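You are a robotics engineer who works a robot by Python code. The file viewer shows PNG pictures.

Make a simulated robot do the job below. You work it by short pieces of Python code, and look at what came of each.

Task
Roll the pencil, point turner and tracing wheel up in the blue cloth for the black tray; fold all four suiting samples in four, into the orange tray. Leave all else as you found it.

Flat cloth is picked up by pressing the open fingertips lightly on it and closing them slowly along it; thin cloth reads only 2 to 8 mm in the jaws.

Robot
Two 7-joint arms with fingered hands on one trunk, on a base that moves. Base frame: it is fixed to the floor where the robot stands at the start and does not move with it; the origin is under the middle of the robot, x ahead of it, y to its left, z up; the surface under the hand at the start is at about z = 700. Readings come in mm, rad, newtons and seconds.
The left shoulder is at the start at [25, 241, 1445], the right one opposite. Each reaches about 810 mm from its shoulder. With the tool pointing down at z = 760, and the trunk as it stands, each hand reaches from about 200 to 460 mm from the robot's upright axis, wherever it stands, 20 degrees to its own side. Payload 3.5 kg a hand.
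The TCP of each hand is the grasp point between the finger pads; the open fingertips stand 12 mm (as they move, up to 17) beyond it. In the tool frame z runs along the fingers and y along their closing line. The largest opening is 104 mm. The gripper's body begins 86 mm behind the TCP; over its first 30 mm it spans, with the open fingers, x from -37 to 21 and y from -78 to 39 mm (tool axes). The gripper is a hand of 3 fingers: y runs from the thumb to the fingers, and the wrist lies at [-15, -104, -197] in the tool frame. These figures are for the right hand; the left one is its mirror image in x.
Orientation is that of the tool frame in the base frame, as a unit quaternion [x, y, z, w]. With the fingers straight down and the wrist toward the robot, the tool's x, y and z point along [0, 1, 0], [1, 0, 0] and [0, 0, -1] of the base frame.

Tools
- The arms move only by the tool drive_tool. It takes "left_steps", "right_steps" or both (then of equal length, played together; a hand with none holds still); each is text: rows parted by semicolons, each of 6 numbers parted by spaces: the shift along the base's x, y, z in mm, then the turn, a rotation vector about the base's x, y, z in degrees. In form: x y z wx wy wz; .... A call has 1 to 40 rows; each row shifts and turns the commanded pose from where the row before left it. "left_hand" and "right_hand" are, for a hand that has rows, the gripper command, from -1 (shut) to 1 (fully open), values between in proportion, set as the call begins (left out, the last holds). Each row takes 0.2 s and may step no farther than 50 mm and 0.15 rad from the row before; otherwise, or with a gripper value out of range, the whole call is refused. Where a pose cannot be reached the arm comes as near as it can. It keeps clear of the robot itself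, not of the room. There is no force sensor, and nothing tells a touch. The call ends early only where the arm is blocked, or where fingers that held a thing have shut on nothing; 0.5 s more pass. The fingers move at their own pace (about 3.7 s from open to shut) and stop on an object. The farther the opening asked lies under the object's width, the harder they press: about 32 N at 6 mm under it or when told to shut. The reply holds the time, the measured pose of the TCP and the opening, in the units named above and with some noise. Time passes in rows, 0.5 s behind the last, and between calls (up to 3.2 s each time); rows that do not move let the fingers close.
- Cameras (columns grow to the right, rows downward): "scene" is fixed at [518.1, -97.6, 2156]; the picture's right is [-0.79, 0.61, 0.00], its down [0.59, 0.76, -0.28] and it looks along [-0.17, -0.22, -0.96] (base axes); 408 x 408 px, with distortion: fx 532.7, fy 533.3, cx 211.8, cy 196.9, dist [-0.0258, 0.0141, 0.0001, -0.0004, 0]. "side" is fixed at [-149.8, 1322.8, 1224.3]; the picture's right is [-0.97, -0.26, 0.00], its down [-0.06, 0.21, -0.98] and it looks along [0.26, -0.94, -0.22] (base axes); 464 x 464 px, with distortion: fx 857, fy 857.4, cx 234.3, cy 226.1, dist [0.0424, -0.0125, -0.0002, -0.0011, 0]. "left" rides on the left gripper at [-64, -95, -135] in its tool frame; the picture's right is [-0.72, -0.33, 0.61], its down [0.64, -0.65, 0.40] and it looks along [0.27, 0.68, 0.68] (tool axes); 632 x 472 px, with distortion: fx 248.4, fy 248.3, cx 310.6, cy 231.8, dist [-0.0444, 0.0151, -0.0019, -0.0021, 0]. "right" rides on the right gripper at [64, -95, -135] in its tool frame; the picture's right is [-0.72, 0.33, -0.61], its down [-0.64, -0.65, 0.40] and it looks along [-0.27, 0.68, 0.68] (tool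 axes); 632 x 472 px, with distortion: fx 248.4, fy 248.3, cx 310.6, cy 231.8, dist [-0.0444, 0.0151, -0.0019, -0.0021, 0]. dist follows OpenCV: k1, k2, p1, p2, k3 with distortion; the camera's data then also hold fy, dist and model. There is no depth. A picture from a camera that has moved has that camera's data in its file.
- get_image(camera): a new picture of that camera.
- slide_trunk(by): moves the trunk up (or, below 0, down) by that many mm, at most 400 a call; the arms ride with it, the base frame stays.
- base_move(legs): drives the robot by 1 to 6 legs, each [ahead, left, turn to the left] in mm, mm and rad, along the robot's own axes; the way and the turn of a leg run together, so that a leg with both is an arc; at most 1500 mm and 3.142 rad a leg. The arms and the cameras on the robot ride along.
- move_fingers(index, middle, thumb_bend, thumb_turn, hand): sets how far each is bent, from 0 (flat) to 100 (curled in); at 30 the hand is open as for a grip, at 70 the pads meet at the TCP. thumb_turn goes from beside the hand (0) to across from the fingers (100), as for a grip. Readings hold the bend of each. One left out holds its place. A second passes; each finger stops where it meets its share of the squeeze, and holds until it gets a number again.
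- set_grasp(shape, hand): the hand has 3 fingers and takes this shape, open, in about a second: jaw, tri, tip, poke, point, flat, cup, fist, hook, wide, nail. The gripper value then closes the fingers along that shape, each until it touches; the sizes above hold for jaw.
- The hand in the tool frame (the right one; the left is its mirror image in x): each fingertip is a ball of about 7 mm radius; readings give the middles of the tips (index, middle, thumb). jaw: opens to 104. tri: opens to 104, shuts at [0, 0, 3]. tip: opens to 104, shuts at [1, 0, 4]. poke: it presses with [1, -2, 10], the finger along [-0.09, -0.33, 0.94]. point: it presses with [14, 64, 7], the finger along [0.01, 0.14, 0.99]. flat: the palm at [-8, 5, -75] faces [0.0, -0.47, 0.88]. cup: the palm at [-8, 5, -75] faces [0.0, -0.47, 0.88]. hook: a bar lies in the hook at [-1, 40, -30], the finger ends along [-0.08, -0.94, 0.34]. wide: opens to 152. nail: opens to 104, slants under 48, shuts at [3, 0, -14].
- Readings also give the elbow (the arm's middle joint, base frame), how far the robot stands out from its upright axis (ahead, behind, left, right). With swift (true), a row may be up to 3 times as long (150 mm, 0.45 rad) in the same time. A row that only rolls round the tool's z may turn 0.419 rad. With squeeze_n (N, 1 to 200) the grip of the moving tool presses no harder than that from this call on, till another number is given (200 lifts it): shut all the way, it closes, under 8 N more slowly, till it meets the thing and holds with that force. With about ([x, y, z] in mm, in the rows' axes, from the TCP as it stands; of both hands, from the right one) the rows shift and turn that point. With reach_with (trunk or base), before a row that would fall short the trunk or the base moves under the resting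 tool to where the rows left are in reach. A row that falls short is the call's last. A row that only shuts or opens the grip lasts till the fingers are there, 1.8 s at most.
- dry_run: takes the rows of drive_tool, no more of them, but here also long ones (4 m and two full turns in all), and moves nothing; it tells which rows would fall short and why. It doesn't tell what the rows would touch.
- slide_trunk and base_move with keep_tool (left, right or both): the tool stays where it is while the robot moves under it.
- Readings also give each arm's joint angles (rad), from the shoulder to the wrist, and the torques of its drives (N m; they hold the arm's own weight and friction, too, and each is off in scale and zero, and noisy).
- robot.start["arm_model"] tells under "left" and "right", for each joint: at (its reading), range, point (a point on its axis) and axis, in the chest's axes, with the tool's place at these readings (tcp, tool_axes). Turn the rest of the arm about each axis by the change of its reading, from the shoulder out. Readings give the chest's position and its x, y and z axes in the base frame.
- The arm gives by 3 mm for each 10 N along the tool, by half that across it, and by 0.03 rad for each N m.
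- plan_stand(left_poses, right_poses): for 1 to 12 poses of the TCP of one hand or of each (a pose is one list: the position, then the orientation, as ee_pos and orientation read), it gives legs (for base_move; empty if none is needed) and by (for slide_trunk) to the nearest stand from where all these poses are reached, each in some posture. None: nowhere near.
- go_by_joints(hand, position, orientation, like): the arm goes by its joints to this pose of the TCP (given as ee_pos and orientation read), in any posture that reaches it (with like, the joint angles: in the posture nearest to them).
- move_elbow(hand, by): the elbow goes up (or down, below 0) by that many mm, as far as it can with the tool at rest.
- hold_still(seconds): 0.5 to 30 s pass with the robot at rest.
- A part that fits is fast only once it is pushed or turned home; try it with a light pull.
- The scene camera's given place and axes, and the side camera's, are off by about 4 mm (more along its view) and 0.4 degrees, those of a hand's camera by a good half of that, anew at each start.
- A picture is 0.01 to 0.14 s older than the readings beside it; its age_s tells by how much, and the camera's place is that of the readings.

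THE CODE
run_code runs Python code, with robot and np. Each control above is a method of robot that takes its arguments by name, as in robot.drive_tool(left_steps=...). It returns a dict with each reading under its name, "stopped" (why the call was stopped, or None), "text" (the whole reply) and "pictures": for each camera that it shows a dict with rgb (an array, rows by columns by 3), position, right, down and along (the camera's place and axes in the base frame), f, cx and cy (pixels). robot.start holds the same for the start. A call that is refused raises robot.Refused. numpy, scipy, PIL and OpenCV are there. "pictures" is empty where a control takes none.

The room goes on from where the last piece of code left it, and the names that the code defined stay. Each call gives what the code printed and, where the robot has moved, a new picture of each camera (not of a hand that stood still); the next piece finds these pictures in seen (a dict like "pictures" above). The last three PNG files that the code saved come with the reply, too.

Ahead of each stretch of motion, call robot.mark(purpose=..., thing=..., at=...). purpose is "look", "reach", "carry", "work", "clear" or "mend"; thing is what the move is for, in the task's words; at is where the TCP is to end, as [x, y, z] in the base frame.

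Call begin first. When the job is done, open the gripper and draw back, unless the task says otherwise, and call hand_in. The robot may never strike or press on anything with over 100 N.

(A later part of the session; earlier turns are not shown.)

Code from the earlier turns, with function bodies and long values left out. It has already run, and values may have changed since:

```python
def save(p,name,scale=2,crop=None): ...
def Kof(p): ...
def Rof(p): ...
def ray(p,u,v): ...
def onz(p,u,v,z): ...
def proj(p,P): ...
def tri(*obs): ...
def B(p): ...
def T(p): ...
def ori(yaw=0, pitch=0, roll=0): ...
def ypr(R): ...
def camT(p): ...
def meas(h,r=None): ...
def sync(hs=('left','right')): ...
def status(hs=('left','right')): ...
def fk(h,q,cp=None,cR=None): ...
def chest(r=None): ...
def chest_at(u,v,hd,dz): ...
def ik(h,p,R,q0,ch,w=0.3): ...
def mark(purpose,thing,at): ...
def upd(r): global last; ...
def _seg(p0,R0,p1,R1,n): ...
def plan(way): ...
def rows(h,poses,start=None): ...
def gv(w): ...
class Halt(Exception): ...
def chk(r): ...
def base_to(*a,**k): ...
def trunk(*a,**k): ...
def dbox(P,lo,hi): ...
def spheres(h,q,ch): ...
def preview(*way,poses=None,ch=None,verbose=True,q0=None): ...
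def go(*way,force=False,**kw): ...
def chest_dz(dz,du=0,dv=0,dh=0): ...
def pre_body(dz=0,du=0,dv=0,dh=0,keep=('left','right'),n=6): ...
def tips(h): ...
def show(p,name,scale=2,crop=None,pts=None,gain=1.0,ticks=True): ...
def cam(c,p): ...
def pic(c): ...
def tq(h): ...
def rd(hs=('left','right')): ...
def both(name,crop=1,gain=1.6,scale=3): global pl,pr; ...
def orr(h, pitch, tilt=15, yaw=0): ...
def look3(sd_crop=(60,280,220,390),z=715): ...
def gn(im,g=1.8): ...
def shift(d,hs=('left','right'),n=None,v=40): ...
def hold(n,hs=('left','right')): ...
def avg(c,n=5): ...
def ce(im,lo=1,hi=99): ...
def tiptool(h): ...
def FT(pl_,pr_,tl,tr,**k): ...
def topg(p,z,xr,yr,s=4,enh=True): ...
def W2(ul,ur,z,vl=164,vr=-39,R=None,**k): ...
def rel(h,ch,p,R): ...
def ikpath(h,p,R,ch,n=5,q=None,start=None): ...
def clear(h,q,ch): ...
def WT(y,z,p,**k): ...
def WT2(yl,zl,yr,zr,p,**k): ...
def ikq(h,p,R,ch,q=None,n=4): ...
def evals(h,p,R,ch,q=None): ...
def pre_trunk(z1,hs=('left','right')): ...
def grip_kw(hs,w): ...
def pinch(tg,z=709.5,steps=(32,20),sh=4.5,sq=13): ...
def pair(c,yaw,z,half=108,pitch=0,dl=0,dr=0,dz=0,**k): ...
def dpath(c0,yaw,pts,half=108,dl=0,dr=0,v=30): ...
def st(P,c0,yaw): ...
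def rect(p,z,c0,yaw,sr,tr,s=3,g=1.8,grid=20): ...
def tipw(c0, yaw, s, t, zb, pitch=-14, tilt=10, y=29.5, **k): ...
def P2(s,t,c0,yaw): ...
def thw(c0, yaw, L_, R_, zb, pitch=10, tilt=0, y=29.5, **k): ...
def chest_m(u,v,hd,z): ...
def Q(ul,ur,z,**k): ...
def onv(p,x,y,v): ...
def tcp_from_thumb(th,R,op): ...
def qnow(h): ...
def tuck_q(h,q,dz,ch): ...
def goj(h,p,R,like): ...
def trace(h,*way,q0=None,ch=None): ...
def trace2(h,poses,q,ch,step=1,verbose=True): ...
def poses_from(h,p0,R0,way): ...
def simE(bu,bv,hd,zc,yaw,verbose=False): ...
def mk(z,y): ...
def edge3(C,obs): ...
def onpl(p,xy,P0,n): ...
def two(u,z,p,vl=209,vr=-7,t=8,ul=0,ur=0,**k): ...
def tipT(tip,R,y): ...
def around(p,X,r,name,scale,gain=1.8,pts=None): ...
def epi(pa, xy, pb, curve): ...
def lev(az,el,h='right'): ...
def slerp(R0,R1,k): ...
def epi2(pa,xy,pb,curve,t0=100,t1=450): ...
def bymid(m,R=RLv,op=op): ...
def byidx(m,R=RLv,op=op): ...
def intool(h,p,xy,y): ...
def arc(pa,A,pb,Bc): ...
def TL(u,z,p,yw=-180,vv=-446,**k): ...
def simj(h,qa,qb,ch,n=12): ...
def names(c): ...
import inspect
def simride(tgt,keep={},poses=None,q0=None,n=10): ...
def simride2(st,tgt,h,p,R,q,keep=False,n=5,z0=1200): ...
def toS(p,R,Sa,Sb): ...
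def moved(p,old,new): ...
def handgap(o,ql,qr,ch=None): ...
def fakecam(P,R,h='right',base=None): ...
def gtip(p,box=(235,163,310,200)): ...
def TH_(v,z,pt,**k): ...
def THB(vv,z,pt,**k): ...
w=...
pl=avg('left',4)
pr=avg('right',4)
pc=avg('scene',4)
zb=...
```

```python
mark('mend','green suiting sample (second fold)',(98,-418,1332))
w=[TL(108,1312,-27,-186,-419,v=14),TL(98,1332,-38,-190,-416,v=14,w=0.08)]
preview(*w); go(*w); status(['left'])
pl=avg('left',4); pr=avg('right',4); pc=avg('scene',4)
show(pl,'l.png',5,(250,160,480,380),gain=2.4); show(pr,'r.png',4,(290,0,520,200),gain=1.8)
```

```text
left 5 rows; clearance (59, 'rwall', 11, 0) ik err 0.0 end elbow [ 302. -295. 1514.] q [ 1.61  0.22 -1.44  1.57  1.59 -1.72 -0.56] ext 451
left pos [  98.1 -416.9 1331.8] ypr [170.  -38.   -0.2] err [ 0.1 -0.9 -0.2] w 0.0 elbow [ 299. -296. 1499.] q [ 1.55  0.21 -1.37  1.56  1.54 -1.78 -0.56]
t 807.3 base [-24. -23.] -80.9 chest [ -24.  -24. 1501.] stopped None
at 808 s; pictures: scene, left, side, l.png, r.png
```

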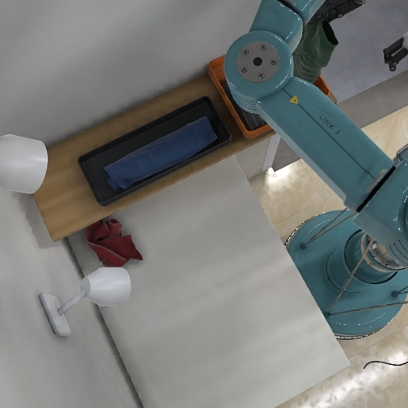

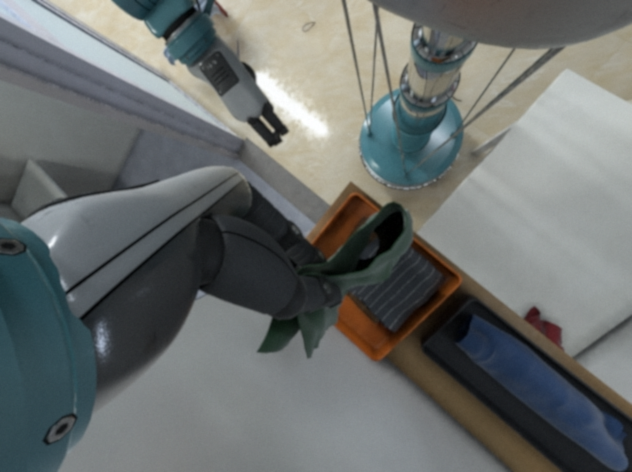

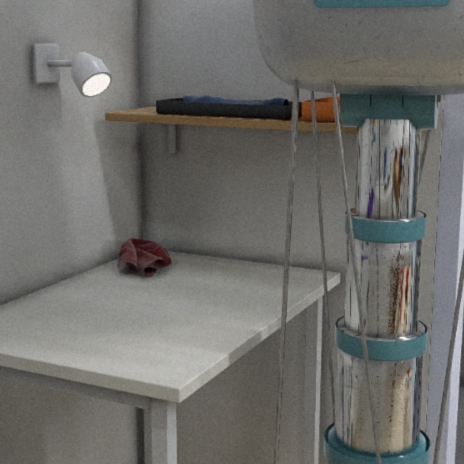

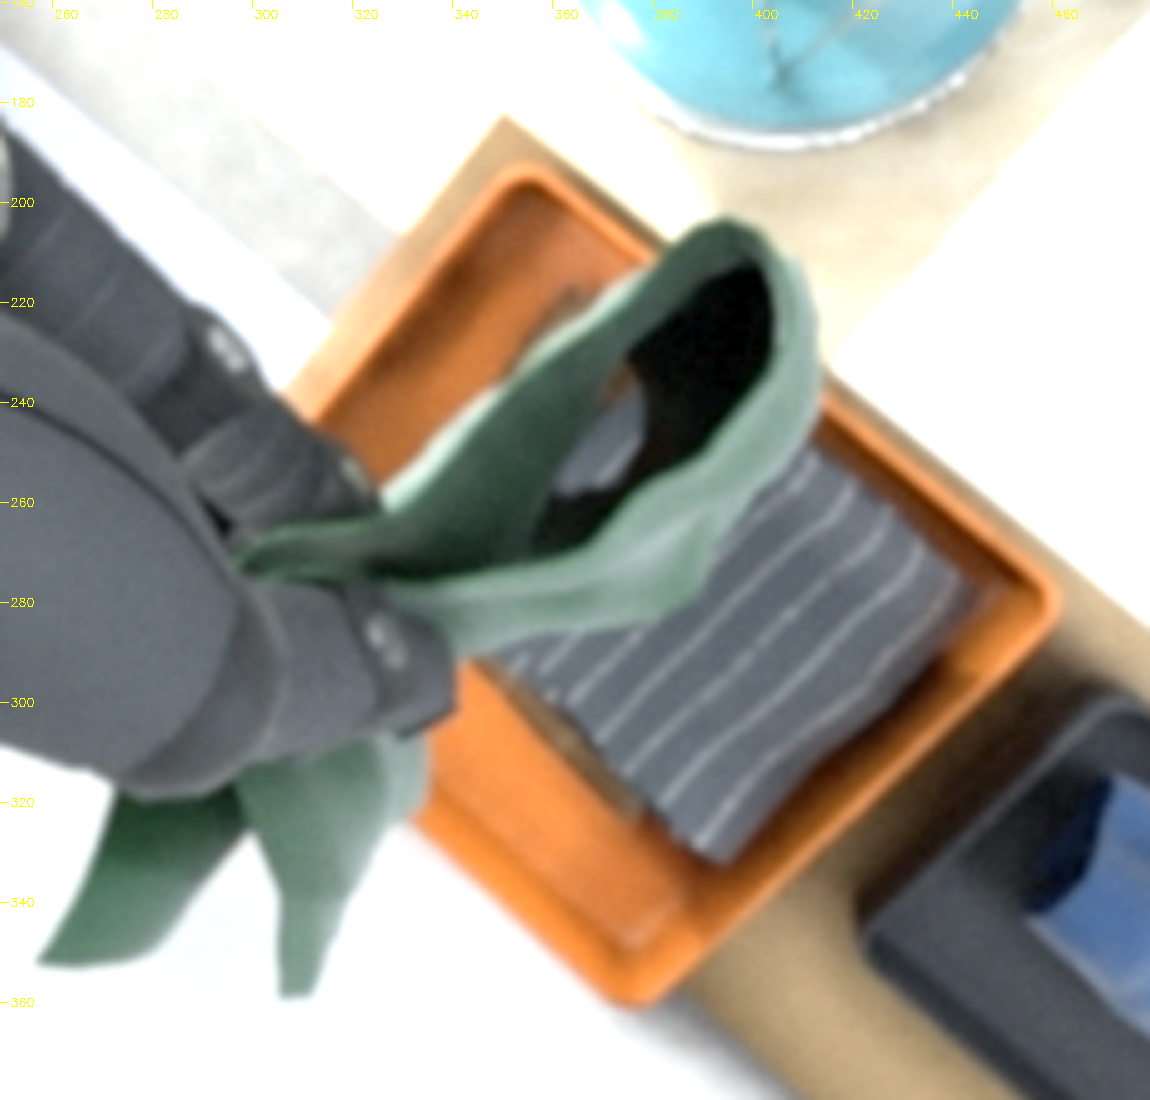

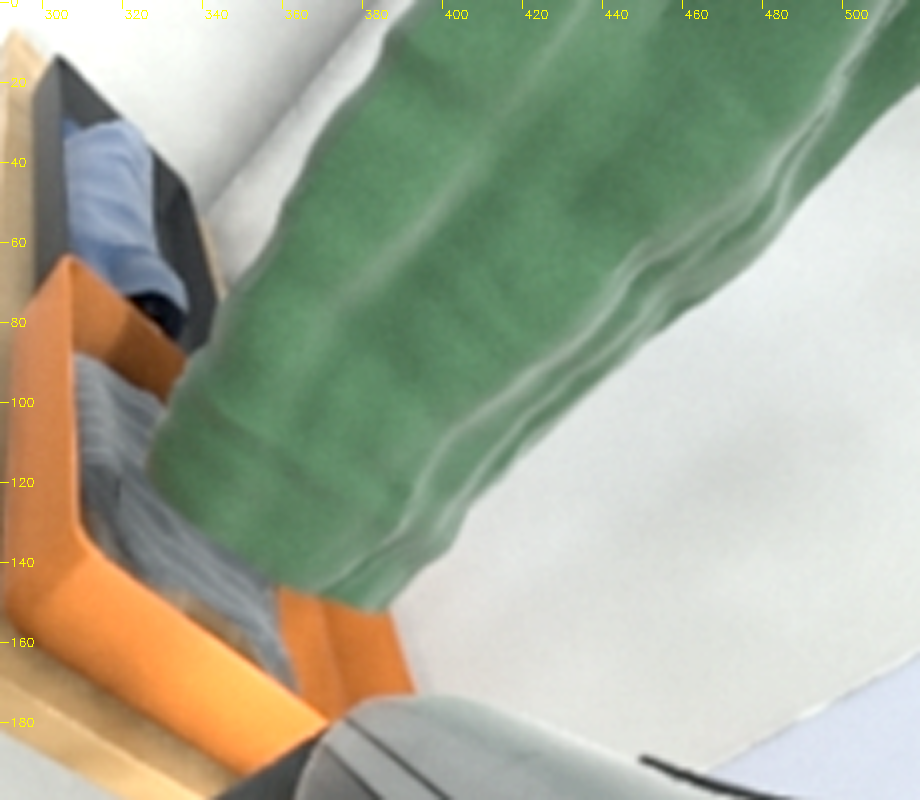

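```python
for xy in [(327,118),(345,137),(365,146),(385,152)]:
    o,d=ray(pr,*xy); print('right',xy,[(o+d*(u_-o[0])/d[0]).round().tolist() for u_ in (105,120,135)])
for xy in [(361,257),(366,242),(378,240),(372,257),(335,315),(340,292)]: print('left',xy,onz(pl,*xy,1102).round())
w=[TL(101,1316,-38,-188,-414,v=12),TL(112,1299,-38,-187,-414,v=12),TL(140,1274,-38,-186,-417,v=14),TL(178,1246,-36,-184,-423,v=14)]
preview(*w)
```

```text
right (327, 118) [[105.0, -391.0, 1105.0], [120.0, -398.0, 1099.0], [135.0, -405.0, 1093.0]]
right (345, 137) [[105.0, -431.0, 1100.0], [120.0, -440.0, 1094.0], [135.0, -449.0, 1088.0]]
right (365, 146) [[105.0, -466.0, 1108.0], [120.0, -477.0, 1103.0], [135.0, -487.0, 1097.0]]
right (385, 152) [[105.0, -499.0, 1121.0], [120.0, -511.0, 1116.0], [135.0, -523.0, 1111.0]]
left (361, 257) [ 124. -433. 1102.]
left (366, 242) [ 114. -409. 1102.]
left (378, 240) [ 126. -395. 1102.]
left (372, 257) [ 137. -421. 1102.]
left (335, 315) [ 155. -537. 1102.]
left (340, 292) [ 136. -500. 1102.]
left 11 rows; clearance (59, 'rwall', 11, 10) ik err 0.0 end elbow [ 363. -262. 1437.] q [ 1.33  0.44 -1.34  1.64  1.36 -1.69 -0.64] ext 438
at 808 s; pictures: none, as the robot has not moved
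```

```python
mark('work','green suiting sample (second fold)',(140,-436,1122))
w=[TL(92,1316,-38,-188,-413,v=12),TL(101,1299,-38,-187,-413,v=12),TL(128,1274,-38,-186,-416,v=14),TL(166,1247,-36,-184,-422,v=14)]
go(*w); status(['left'])
pl=avg('left',4); pr=avg('right',4); pc=avg('scene',4)
show(pl,'l.png',4,(230,140,500,400),gain=2.4); show(pr,'r.png',4,(290,0,520,200),gain=1.8); show(pc,'c.png',8,(220,0,340,130),gain=1.8)
```

```text
left pos [ 166.4 -422.9 1246.4] ypr [176.  -36.    0.4] err [ 0.4 -0.9 -0.6] w 0.0 elbow [ 360. -270. 1464.] q [ 1.45  0.42 -1.5   1.63  1.46 -1.58 -0.6 ]
t 810.5 base [-24. -23.] -80.9 chest [ -24.  -24. 1499.] stopped None
at 810 s; pictures: scene, left, side, l.png, r.png, c.png
```

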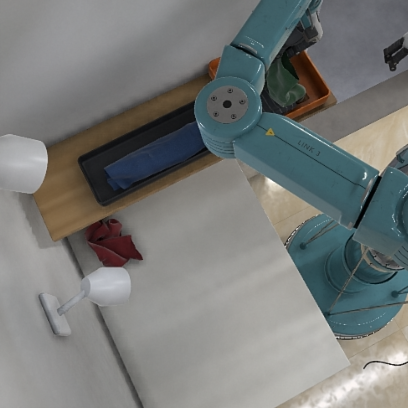

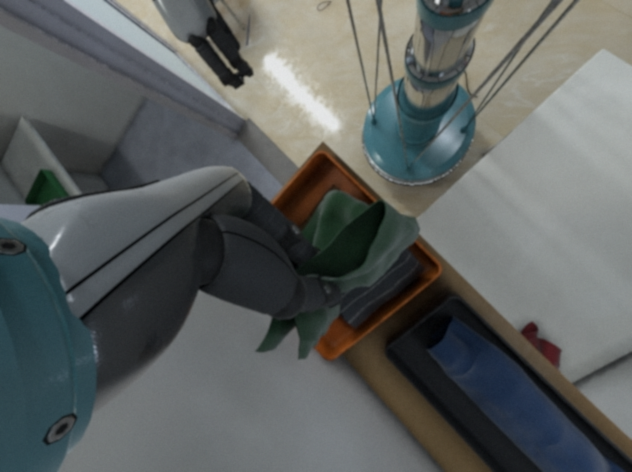

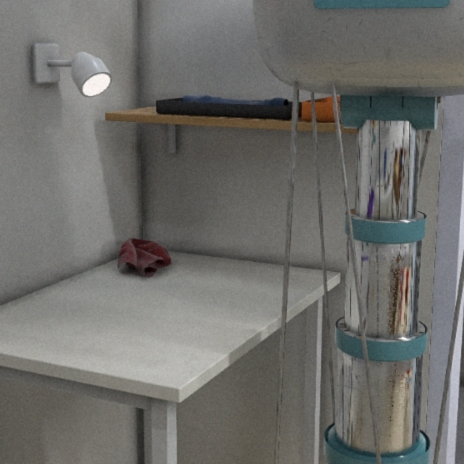

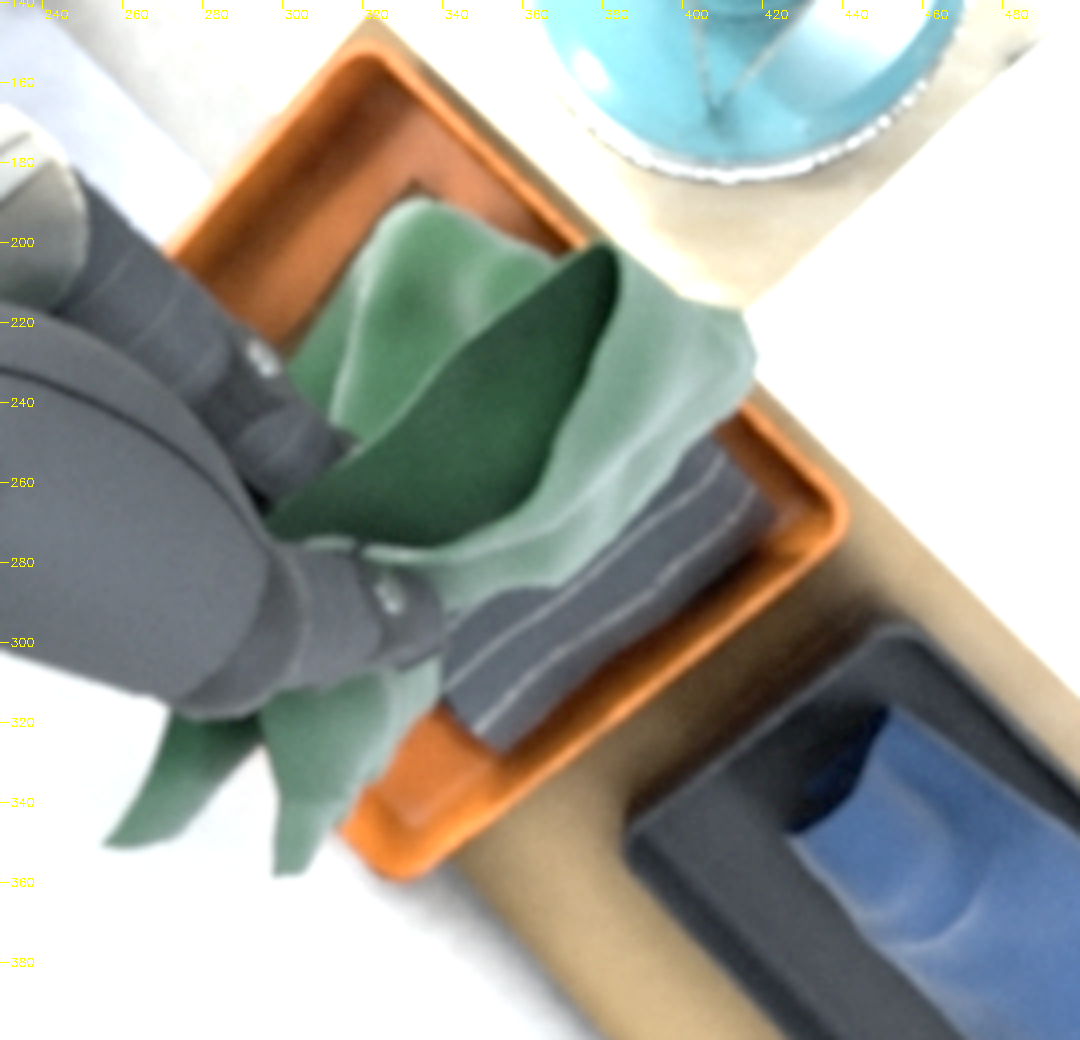

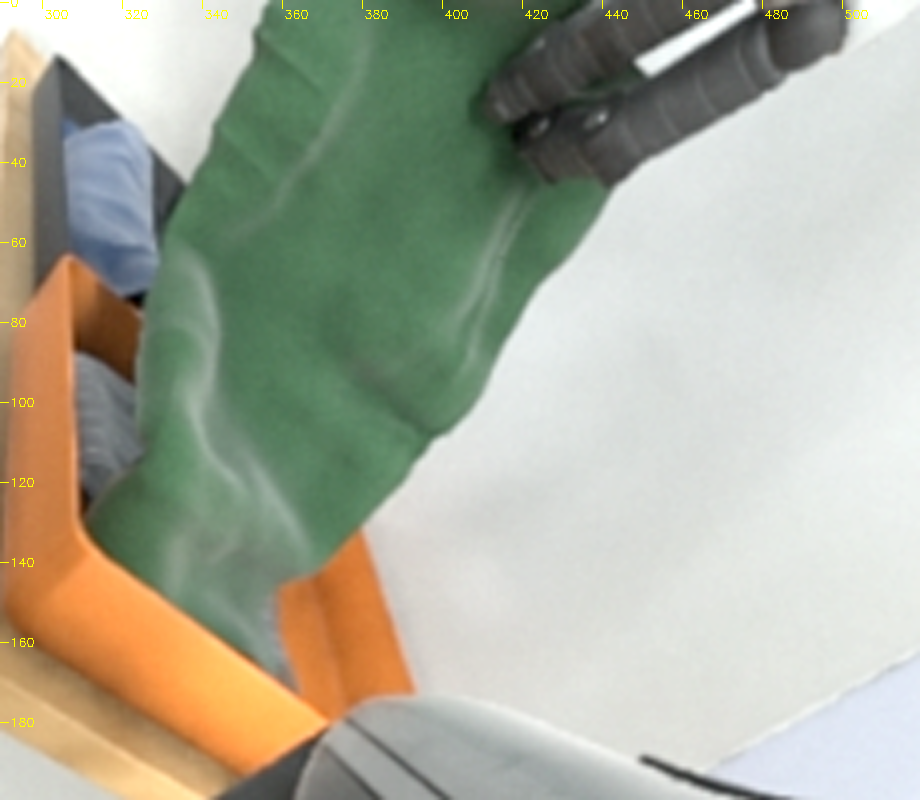

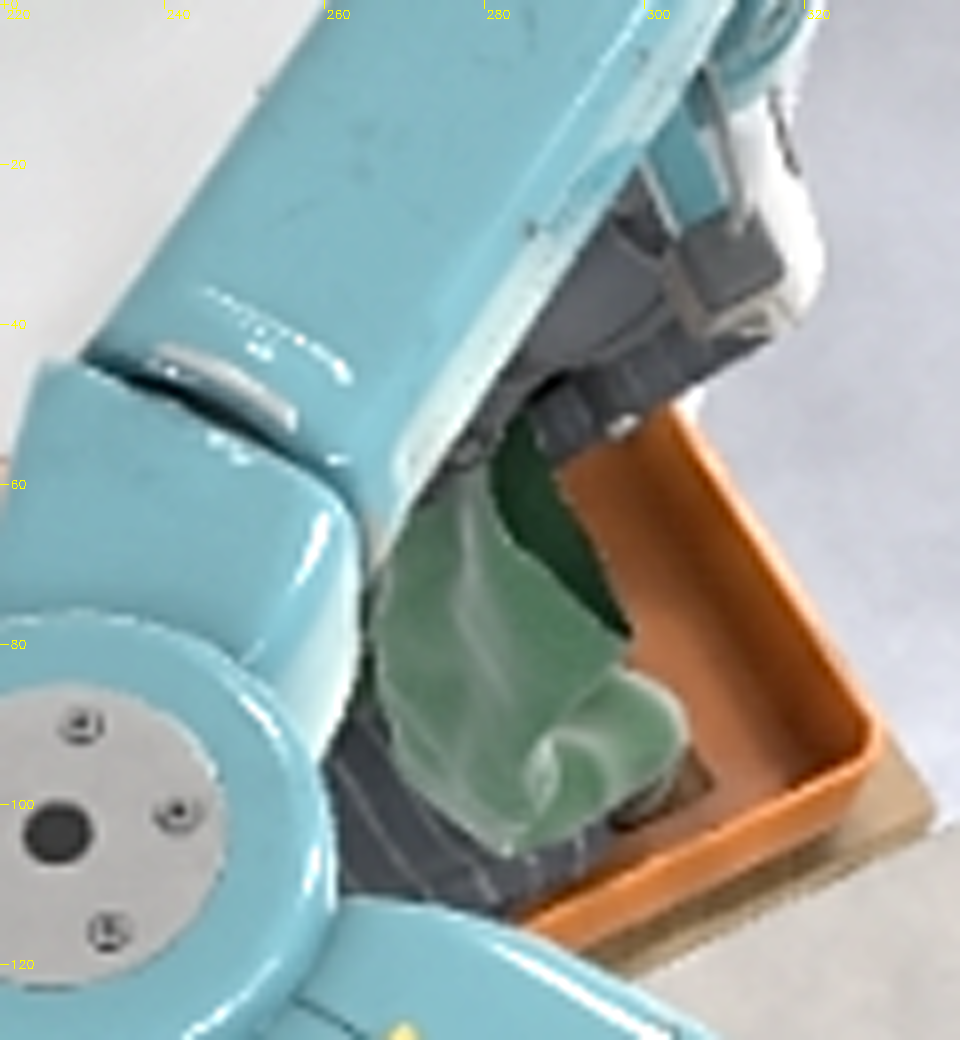

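```python
print(tri((pl,335,189),(pc,303,95)),[onz(pl,*xy,1085).round().tolist() for xy in [(335,189),(320,205),(302,229)]])
w=[TL(200,1223,-33,-183,-427,v=14),TL(213,1200,-30,-182,-431,v=12)]
preview(*w); go(*w); status(['left'])
pl=avg('left',4); pr=avg('right',4); pc=avg('scene',4)
show(pl,'l.png',4,(200,110,470,380),gain=2.4); show(pr,'r.png',4,(290,0,520,200),gain=1.8); show(pc,'c.png',8,(220,10,340,140),gain=1.8)
```

```text
(array([ 102.3, -384.4, 1106.3]), [3.4, 3.4]) [[95.0, -384.0, 1085.0], [95.0, -414.0, 1085.0], [100.0, -456.0, 1085.0]]
left 6 rows; clearance (49, 'rwall', 11, 5) ik err 0.0 end elbow [ 395. -242. 1439.] q [ 1.34  0.57 -1.49  1.59  1.46 -1.44 -0.76] ext 448
left pos [ 213.2 -431.9 1199.8] ypr [178.  -30.1  -0. ] err [ 0.2 -0.9 -0.2] w 0.0 elbow [ 394. -243. 1438.] q [ 1.34  0.56 -1.48  1.58  1.45 -1.45 -0.76]
t 812.1 base [-24. -23.] -80.9 chest [ -24.  -24. 1499.] stopped None
at 812 s; pictures: scene, left, side, l.png, r.png, c.png
```

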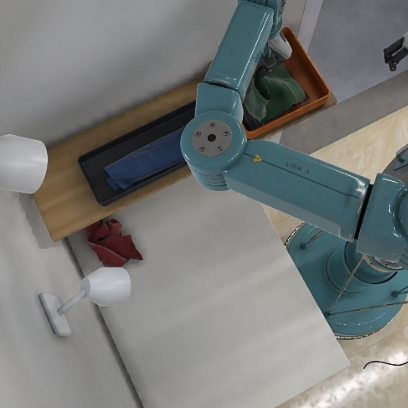

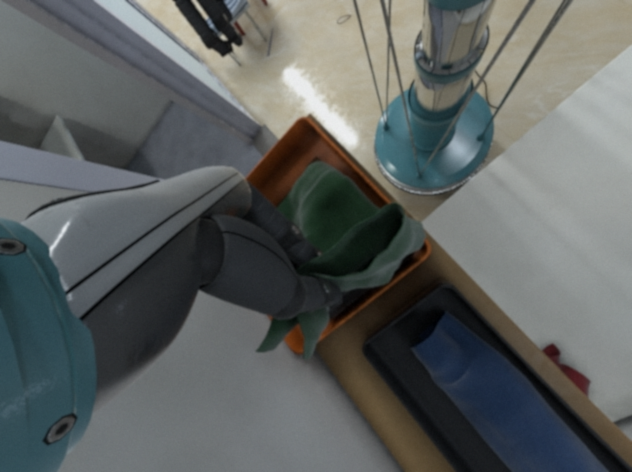

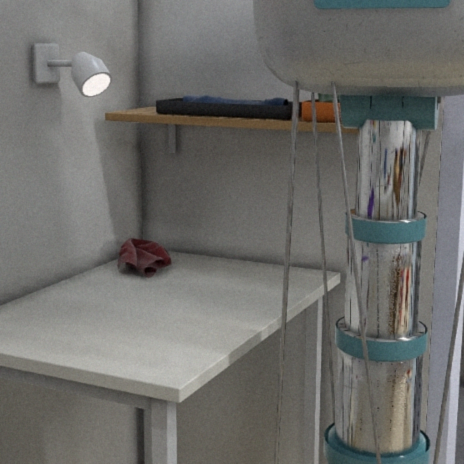

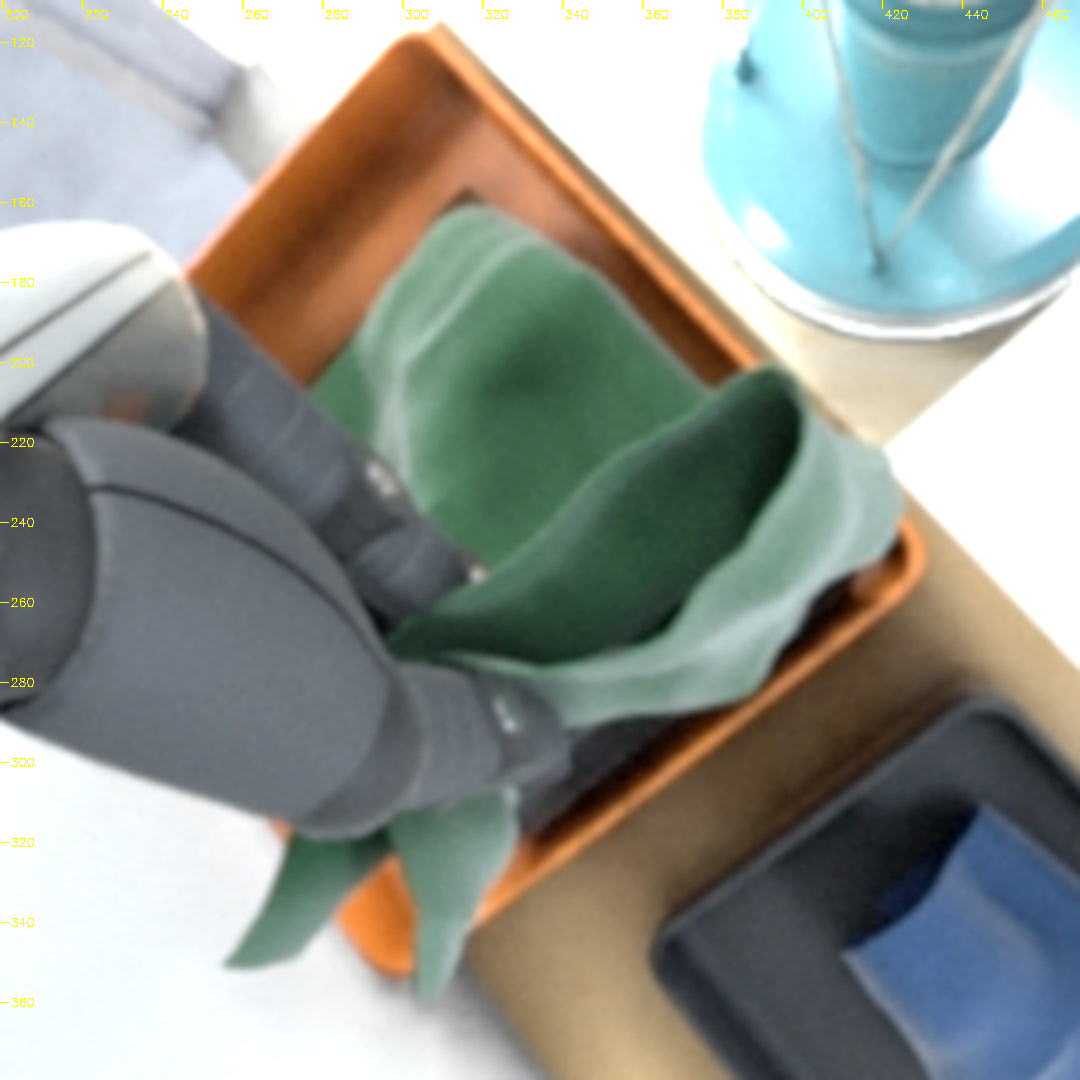

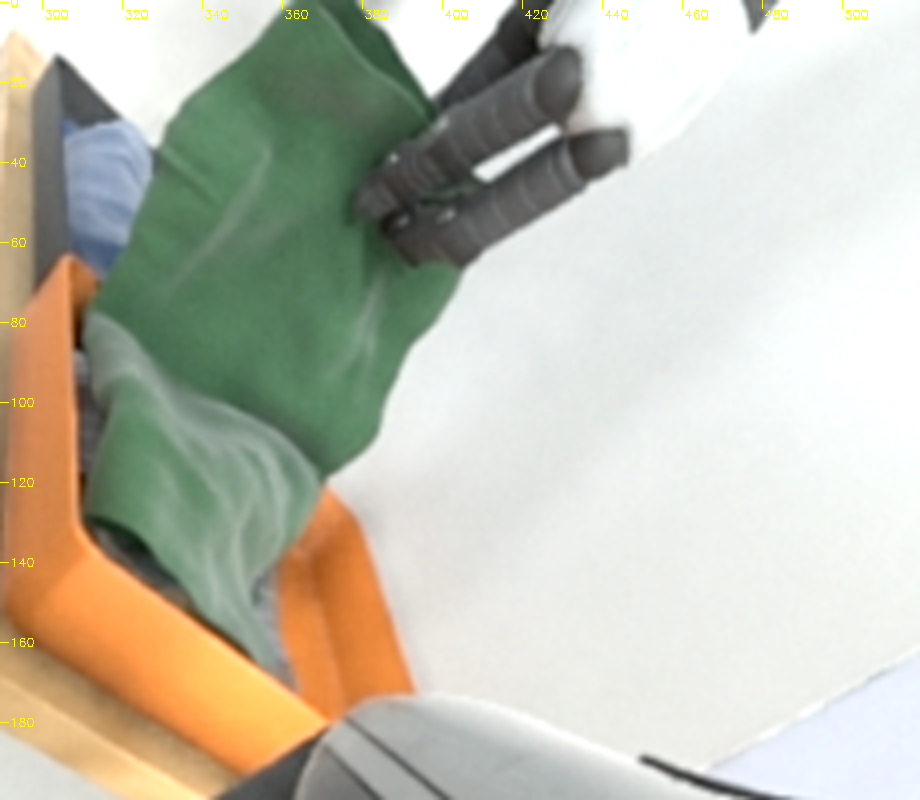

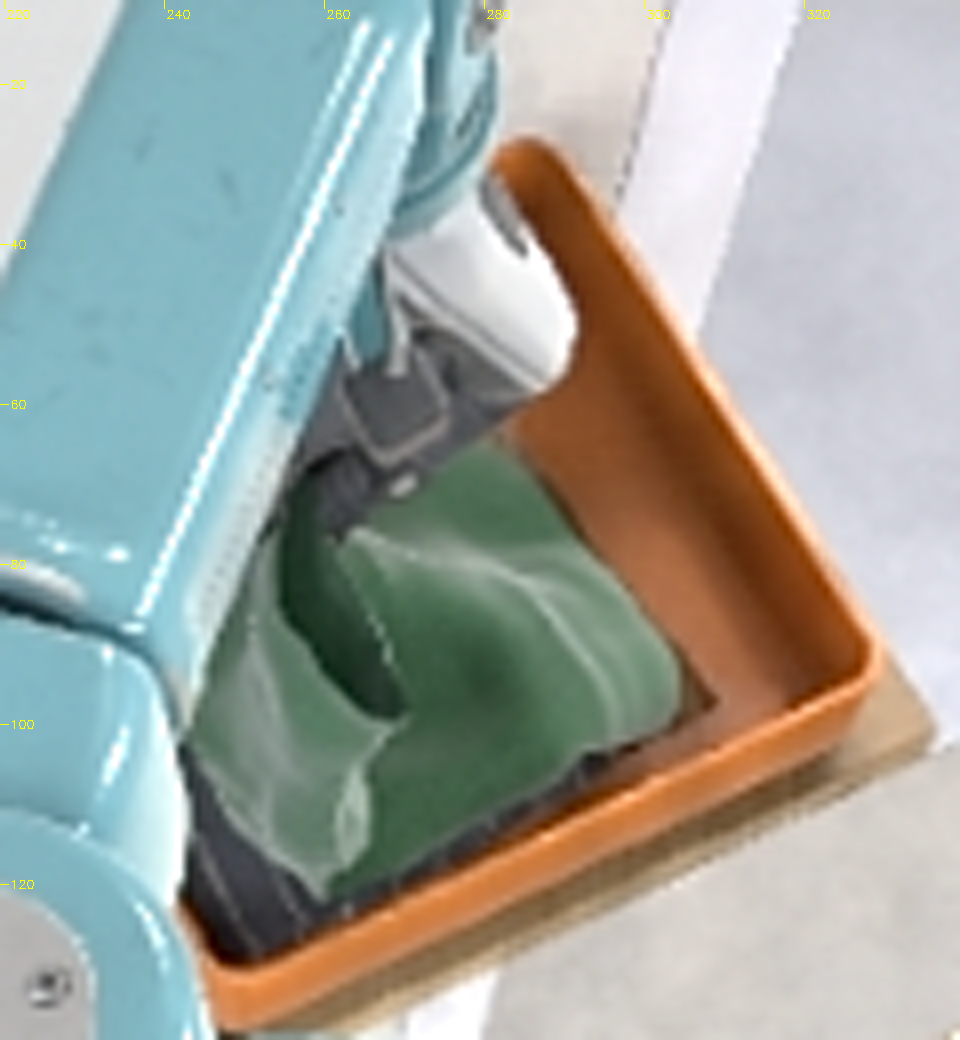

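```python
print([onz(pc,*xy,z).round().tolist() for xy,z in [((304,97),1095),((292,77),1085),((280.5,64),1078)]], tri((pc,280.5,64),(pr,358,168)))
print([onz(pc,*xy,1092).round().tolist() for xy in [(296,102),(280,111),(262,121)]])
w=[TL(200,1192,-30,-181,-433,v=12),TL(175,1177,-30,-181,-435,v=15),TL(151,1156,-30,-180,-436,v=15),TL(136,1136,-30,-180,-437,v=12),TL(130,1125,-30,-180,-437,v=8)]
preview(*w); go(*w); status(['left'])
pl=avg('left',4); pr=avg('right',4); pc=avg('scene',4)
show(pl,'l.png',4,(210,120,490,400),gain=2.4); show(pr,'r.png',5,(290,40,470,200),gain=1.8); show(pc,'c.png',8,(220,10,340,140),gain=1.8)
```

```text
[[101.0, -385.0, 1095.0], [96.0, -444.0, 1085.0], [100.0, -487.0, 1078.0]] (array([ 100. , -487.3, 1075.9]), [0.8, 0.8])
[[122.0, -384.0, 1092.0], [164.0, -381.0, 1092.0], [210.0, -378.0, 1092.0]]
left 12 rows; clearance (43, 'rwall', 11, 8) ik err 0.0 end elbow [ 327. -274. 1414.] q [ 1.29  0.31 -1.66  1.4   1.41 -1.26 -0.63] ext 482
left pos [ 130.  -437.7 1124.3] ypr [-179.9  -30.1    0.3] err [-0.  -0.7 -0.7] w 0.0 elbow [ 326. -269. 1398.] q [ 1.22  0.31 -1.56  1.39  1.32 -1.32 -0.65]
t 815.1 base [-24. -23.] -80.9 chest [ -24.  -24. 1501.] stopped None
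at 815 s; pictures: scene, left, side, l.png, r.png, c.png
```

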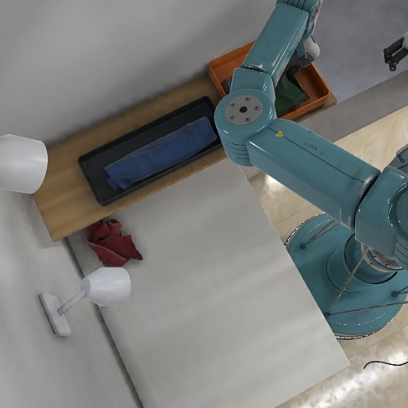

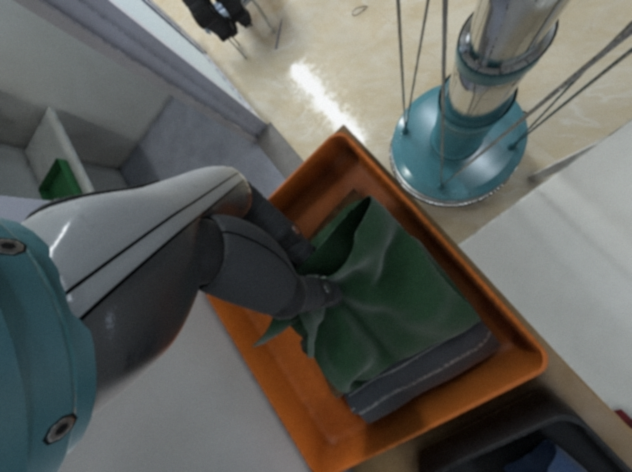

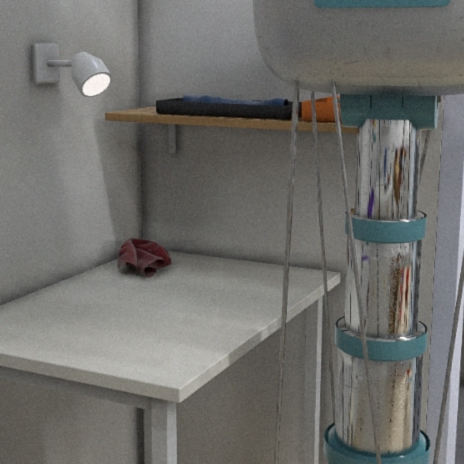

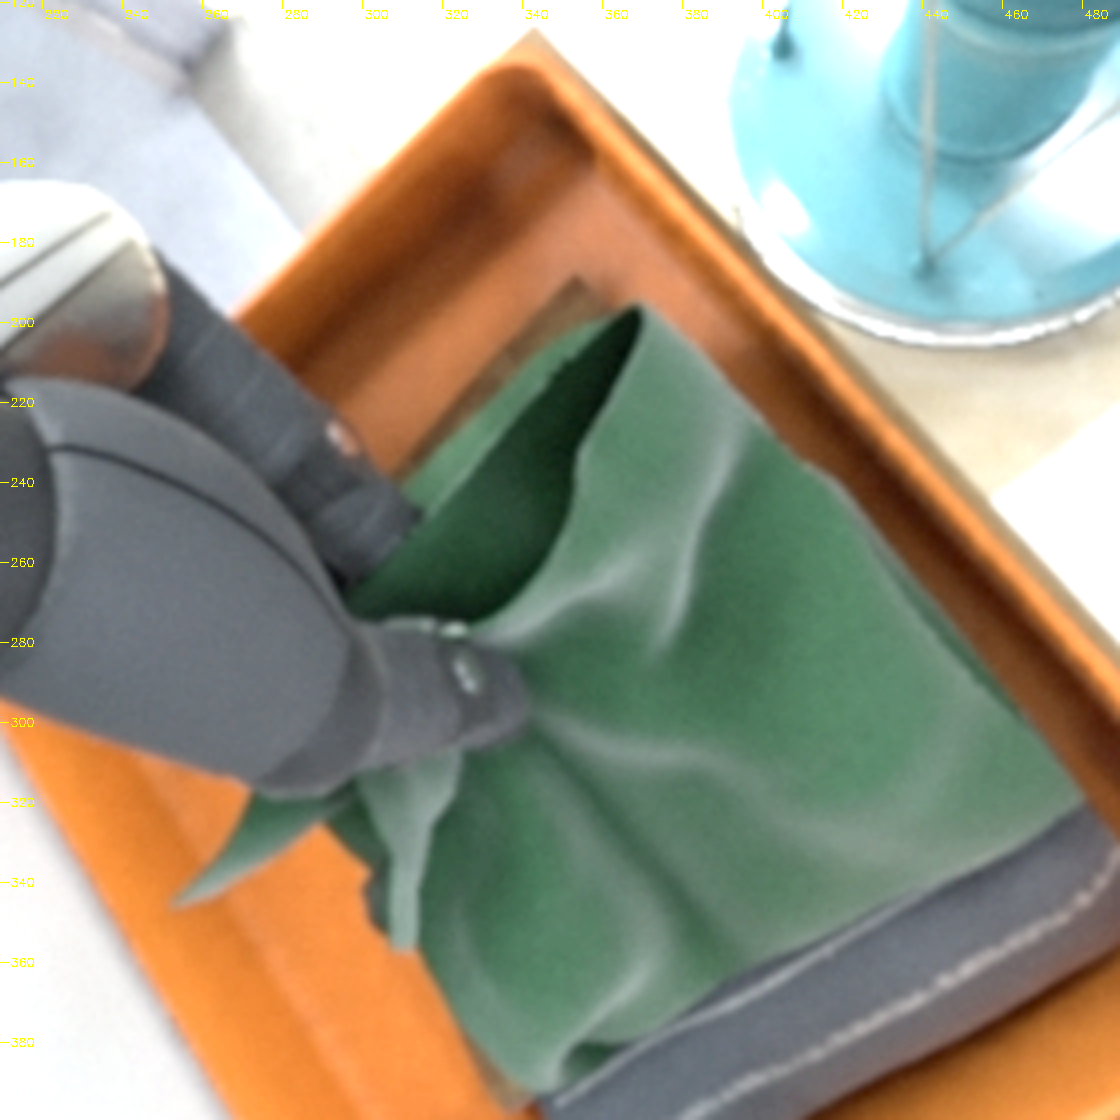

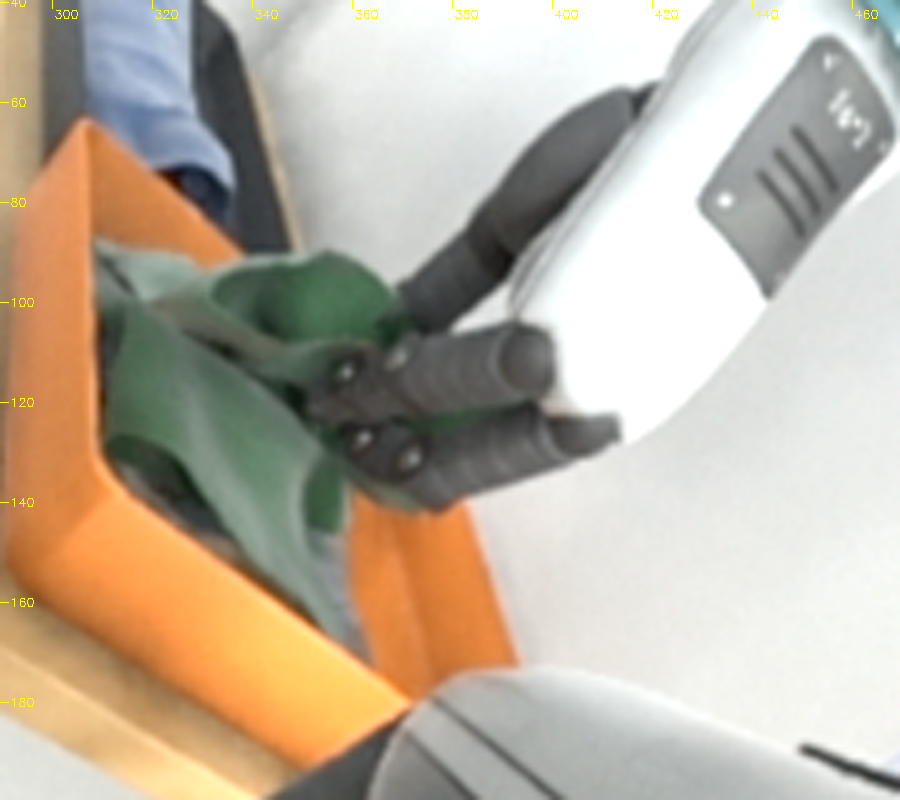

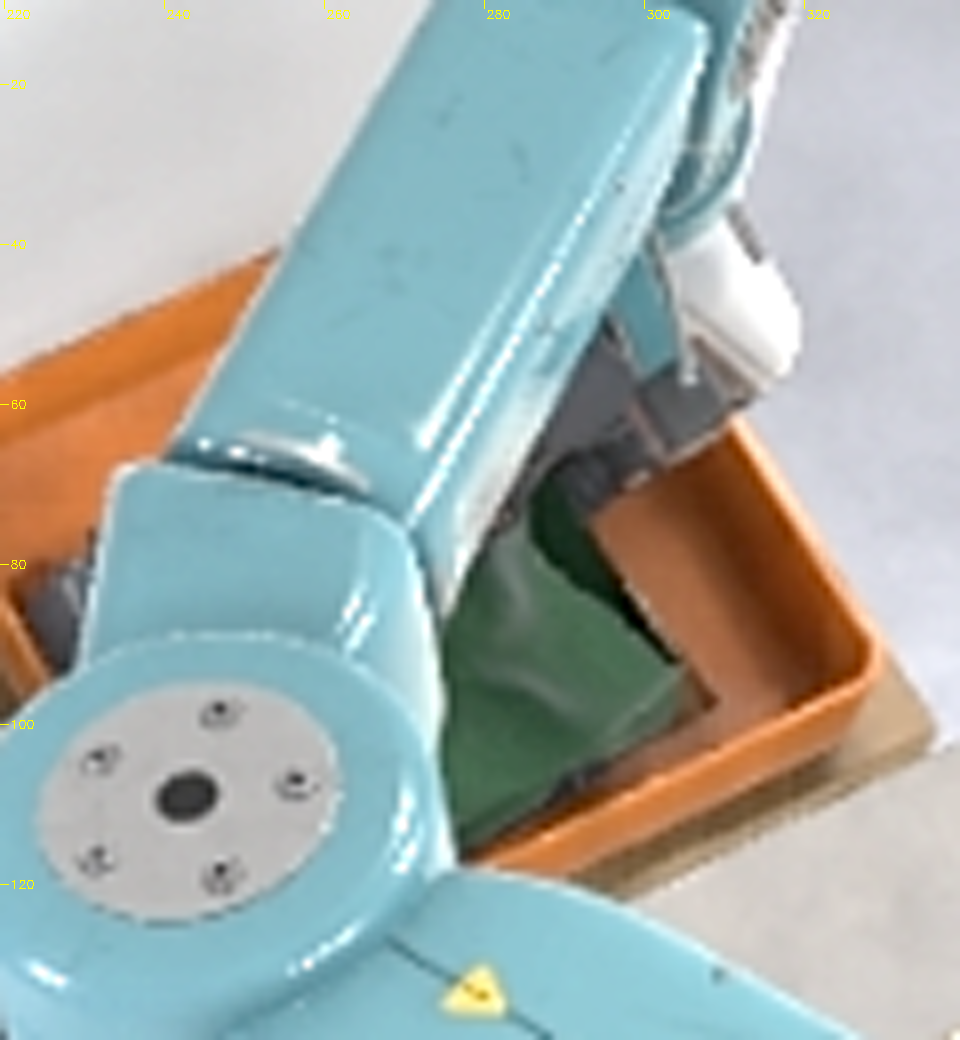

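```python
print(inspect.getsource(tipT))
mark('clear','green suiting sample',(165,-415,1200))
def TT(tip,p,**k):
    R_=ori(-180,p); return dict(left=(tipT(tip,R_,22),R_),**k)
w=[TL(129,1126,-30,-180,-437,n=3),TL(129,1128,-30,-180,-437,n=3),TT((96,-437,1113),-27,n=2),TT((83,-437,1117),-22,n=2),TT((82,-437,1152),-12,n=3),dict(left=((165,-415,1205),ori(-168,2)),v=25)]
print([np.round(a['left'][0]) for a in w])
preview(*w); go(*w,L=30); status(['left'])
pl=avg('left',4); pr=avg('right',4); pc=avg('scene',4)
show(pl,'l.png',4,(280,190,560,470),gain=2.4); show(pr,'r.png',5,(290,40,470,200),gain=1.8); show(pc,'c.png',8,(220,10,340,140),gain=1.8)
```

```text
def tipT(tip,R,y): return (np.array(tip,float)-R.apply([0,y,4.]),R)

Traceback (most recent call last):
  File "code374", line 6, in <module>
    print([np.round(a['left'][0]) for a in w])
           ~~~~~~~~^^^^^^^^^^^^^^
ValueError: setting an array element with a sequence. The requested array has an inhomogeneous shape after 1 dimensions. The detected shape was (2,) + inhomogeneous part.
at 815 s; pictures: none, as the robot has not moved
```

```python
def TT(tip,p,**k): return dict(left=tipT(tip,ori(-180,p),22),**k)
w=[TL(129,1126,-30,-180,-437,n=3),TL(129,1128,-30,-180,-437,n=3),TT((96,-437,1113),-27,n=2),TT((83,-437,1117),-22,n=2),TT((82,-437,1152),-12,n=3),dict(left=((165,-415,1205),ori(-168,2)),v=25)]
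print([np.round(a['left'][0]) for a in w])
preview(*w); go(*w,L=30); status(['left'])
pl=avg('left',4); pr=avg('right',4); pc=avg('scene',4)
show(pl,'l.png',4,(280,190,560,470),gain=2.4); show(pr,'r.png',5,(290,40,470,200),gain=1.8); show(pc,'c.png',8,(220,10,340,140),gain=1.8)
```

```text
[array([ 129, -437, 1126]), array([ 129, -437, 1128]), array([ 114., -437., 1127.]), array([ 102., -437., 1129.]), array([ 103., -437., 1160.]), array([ 165, -415, 1205])]
left 17 rows; clearance (43, 'rwall', 11, 0) ik err 0.0 end elbow [ 441. -180. 1396.] q [ 1.07  0.78 -1.21  1.74  1.66 -1.08 -0.74] ext 419
left pos [ 165.4 -415.9 1204.7] ypr [-167.9    2.2    0. ] err [ 0.4 -0.9 -0.3] w 30.8 elbow [ 442. -179. 1398.] q [ 1.08  0.78 -1.23  1.74  1.67 -1.07 -0.74]
t 819.8 base [-24. -23.] -80.9 chest [ -24.  -24. 1500.] stopped None
at 820 s; pictures: scene, left, side, l.png, r.png, c.png
```

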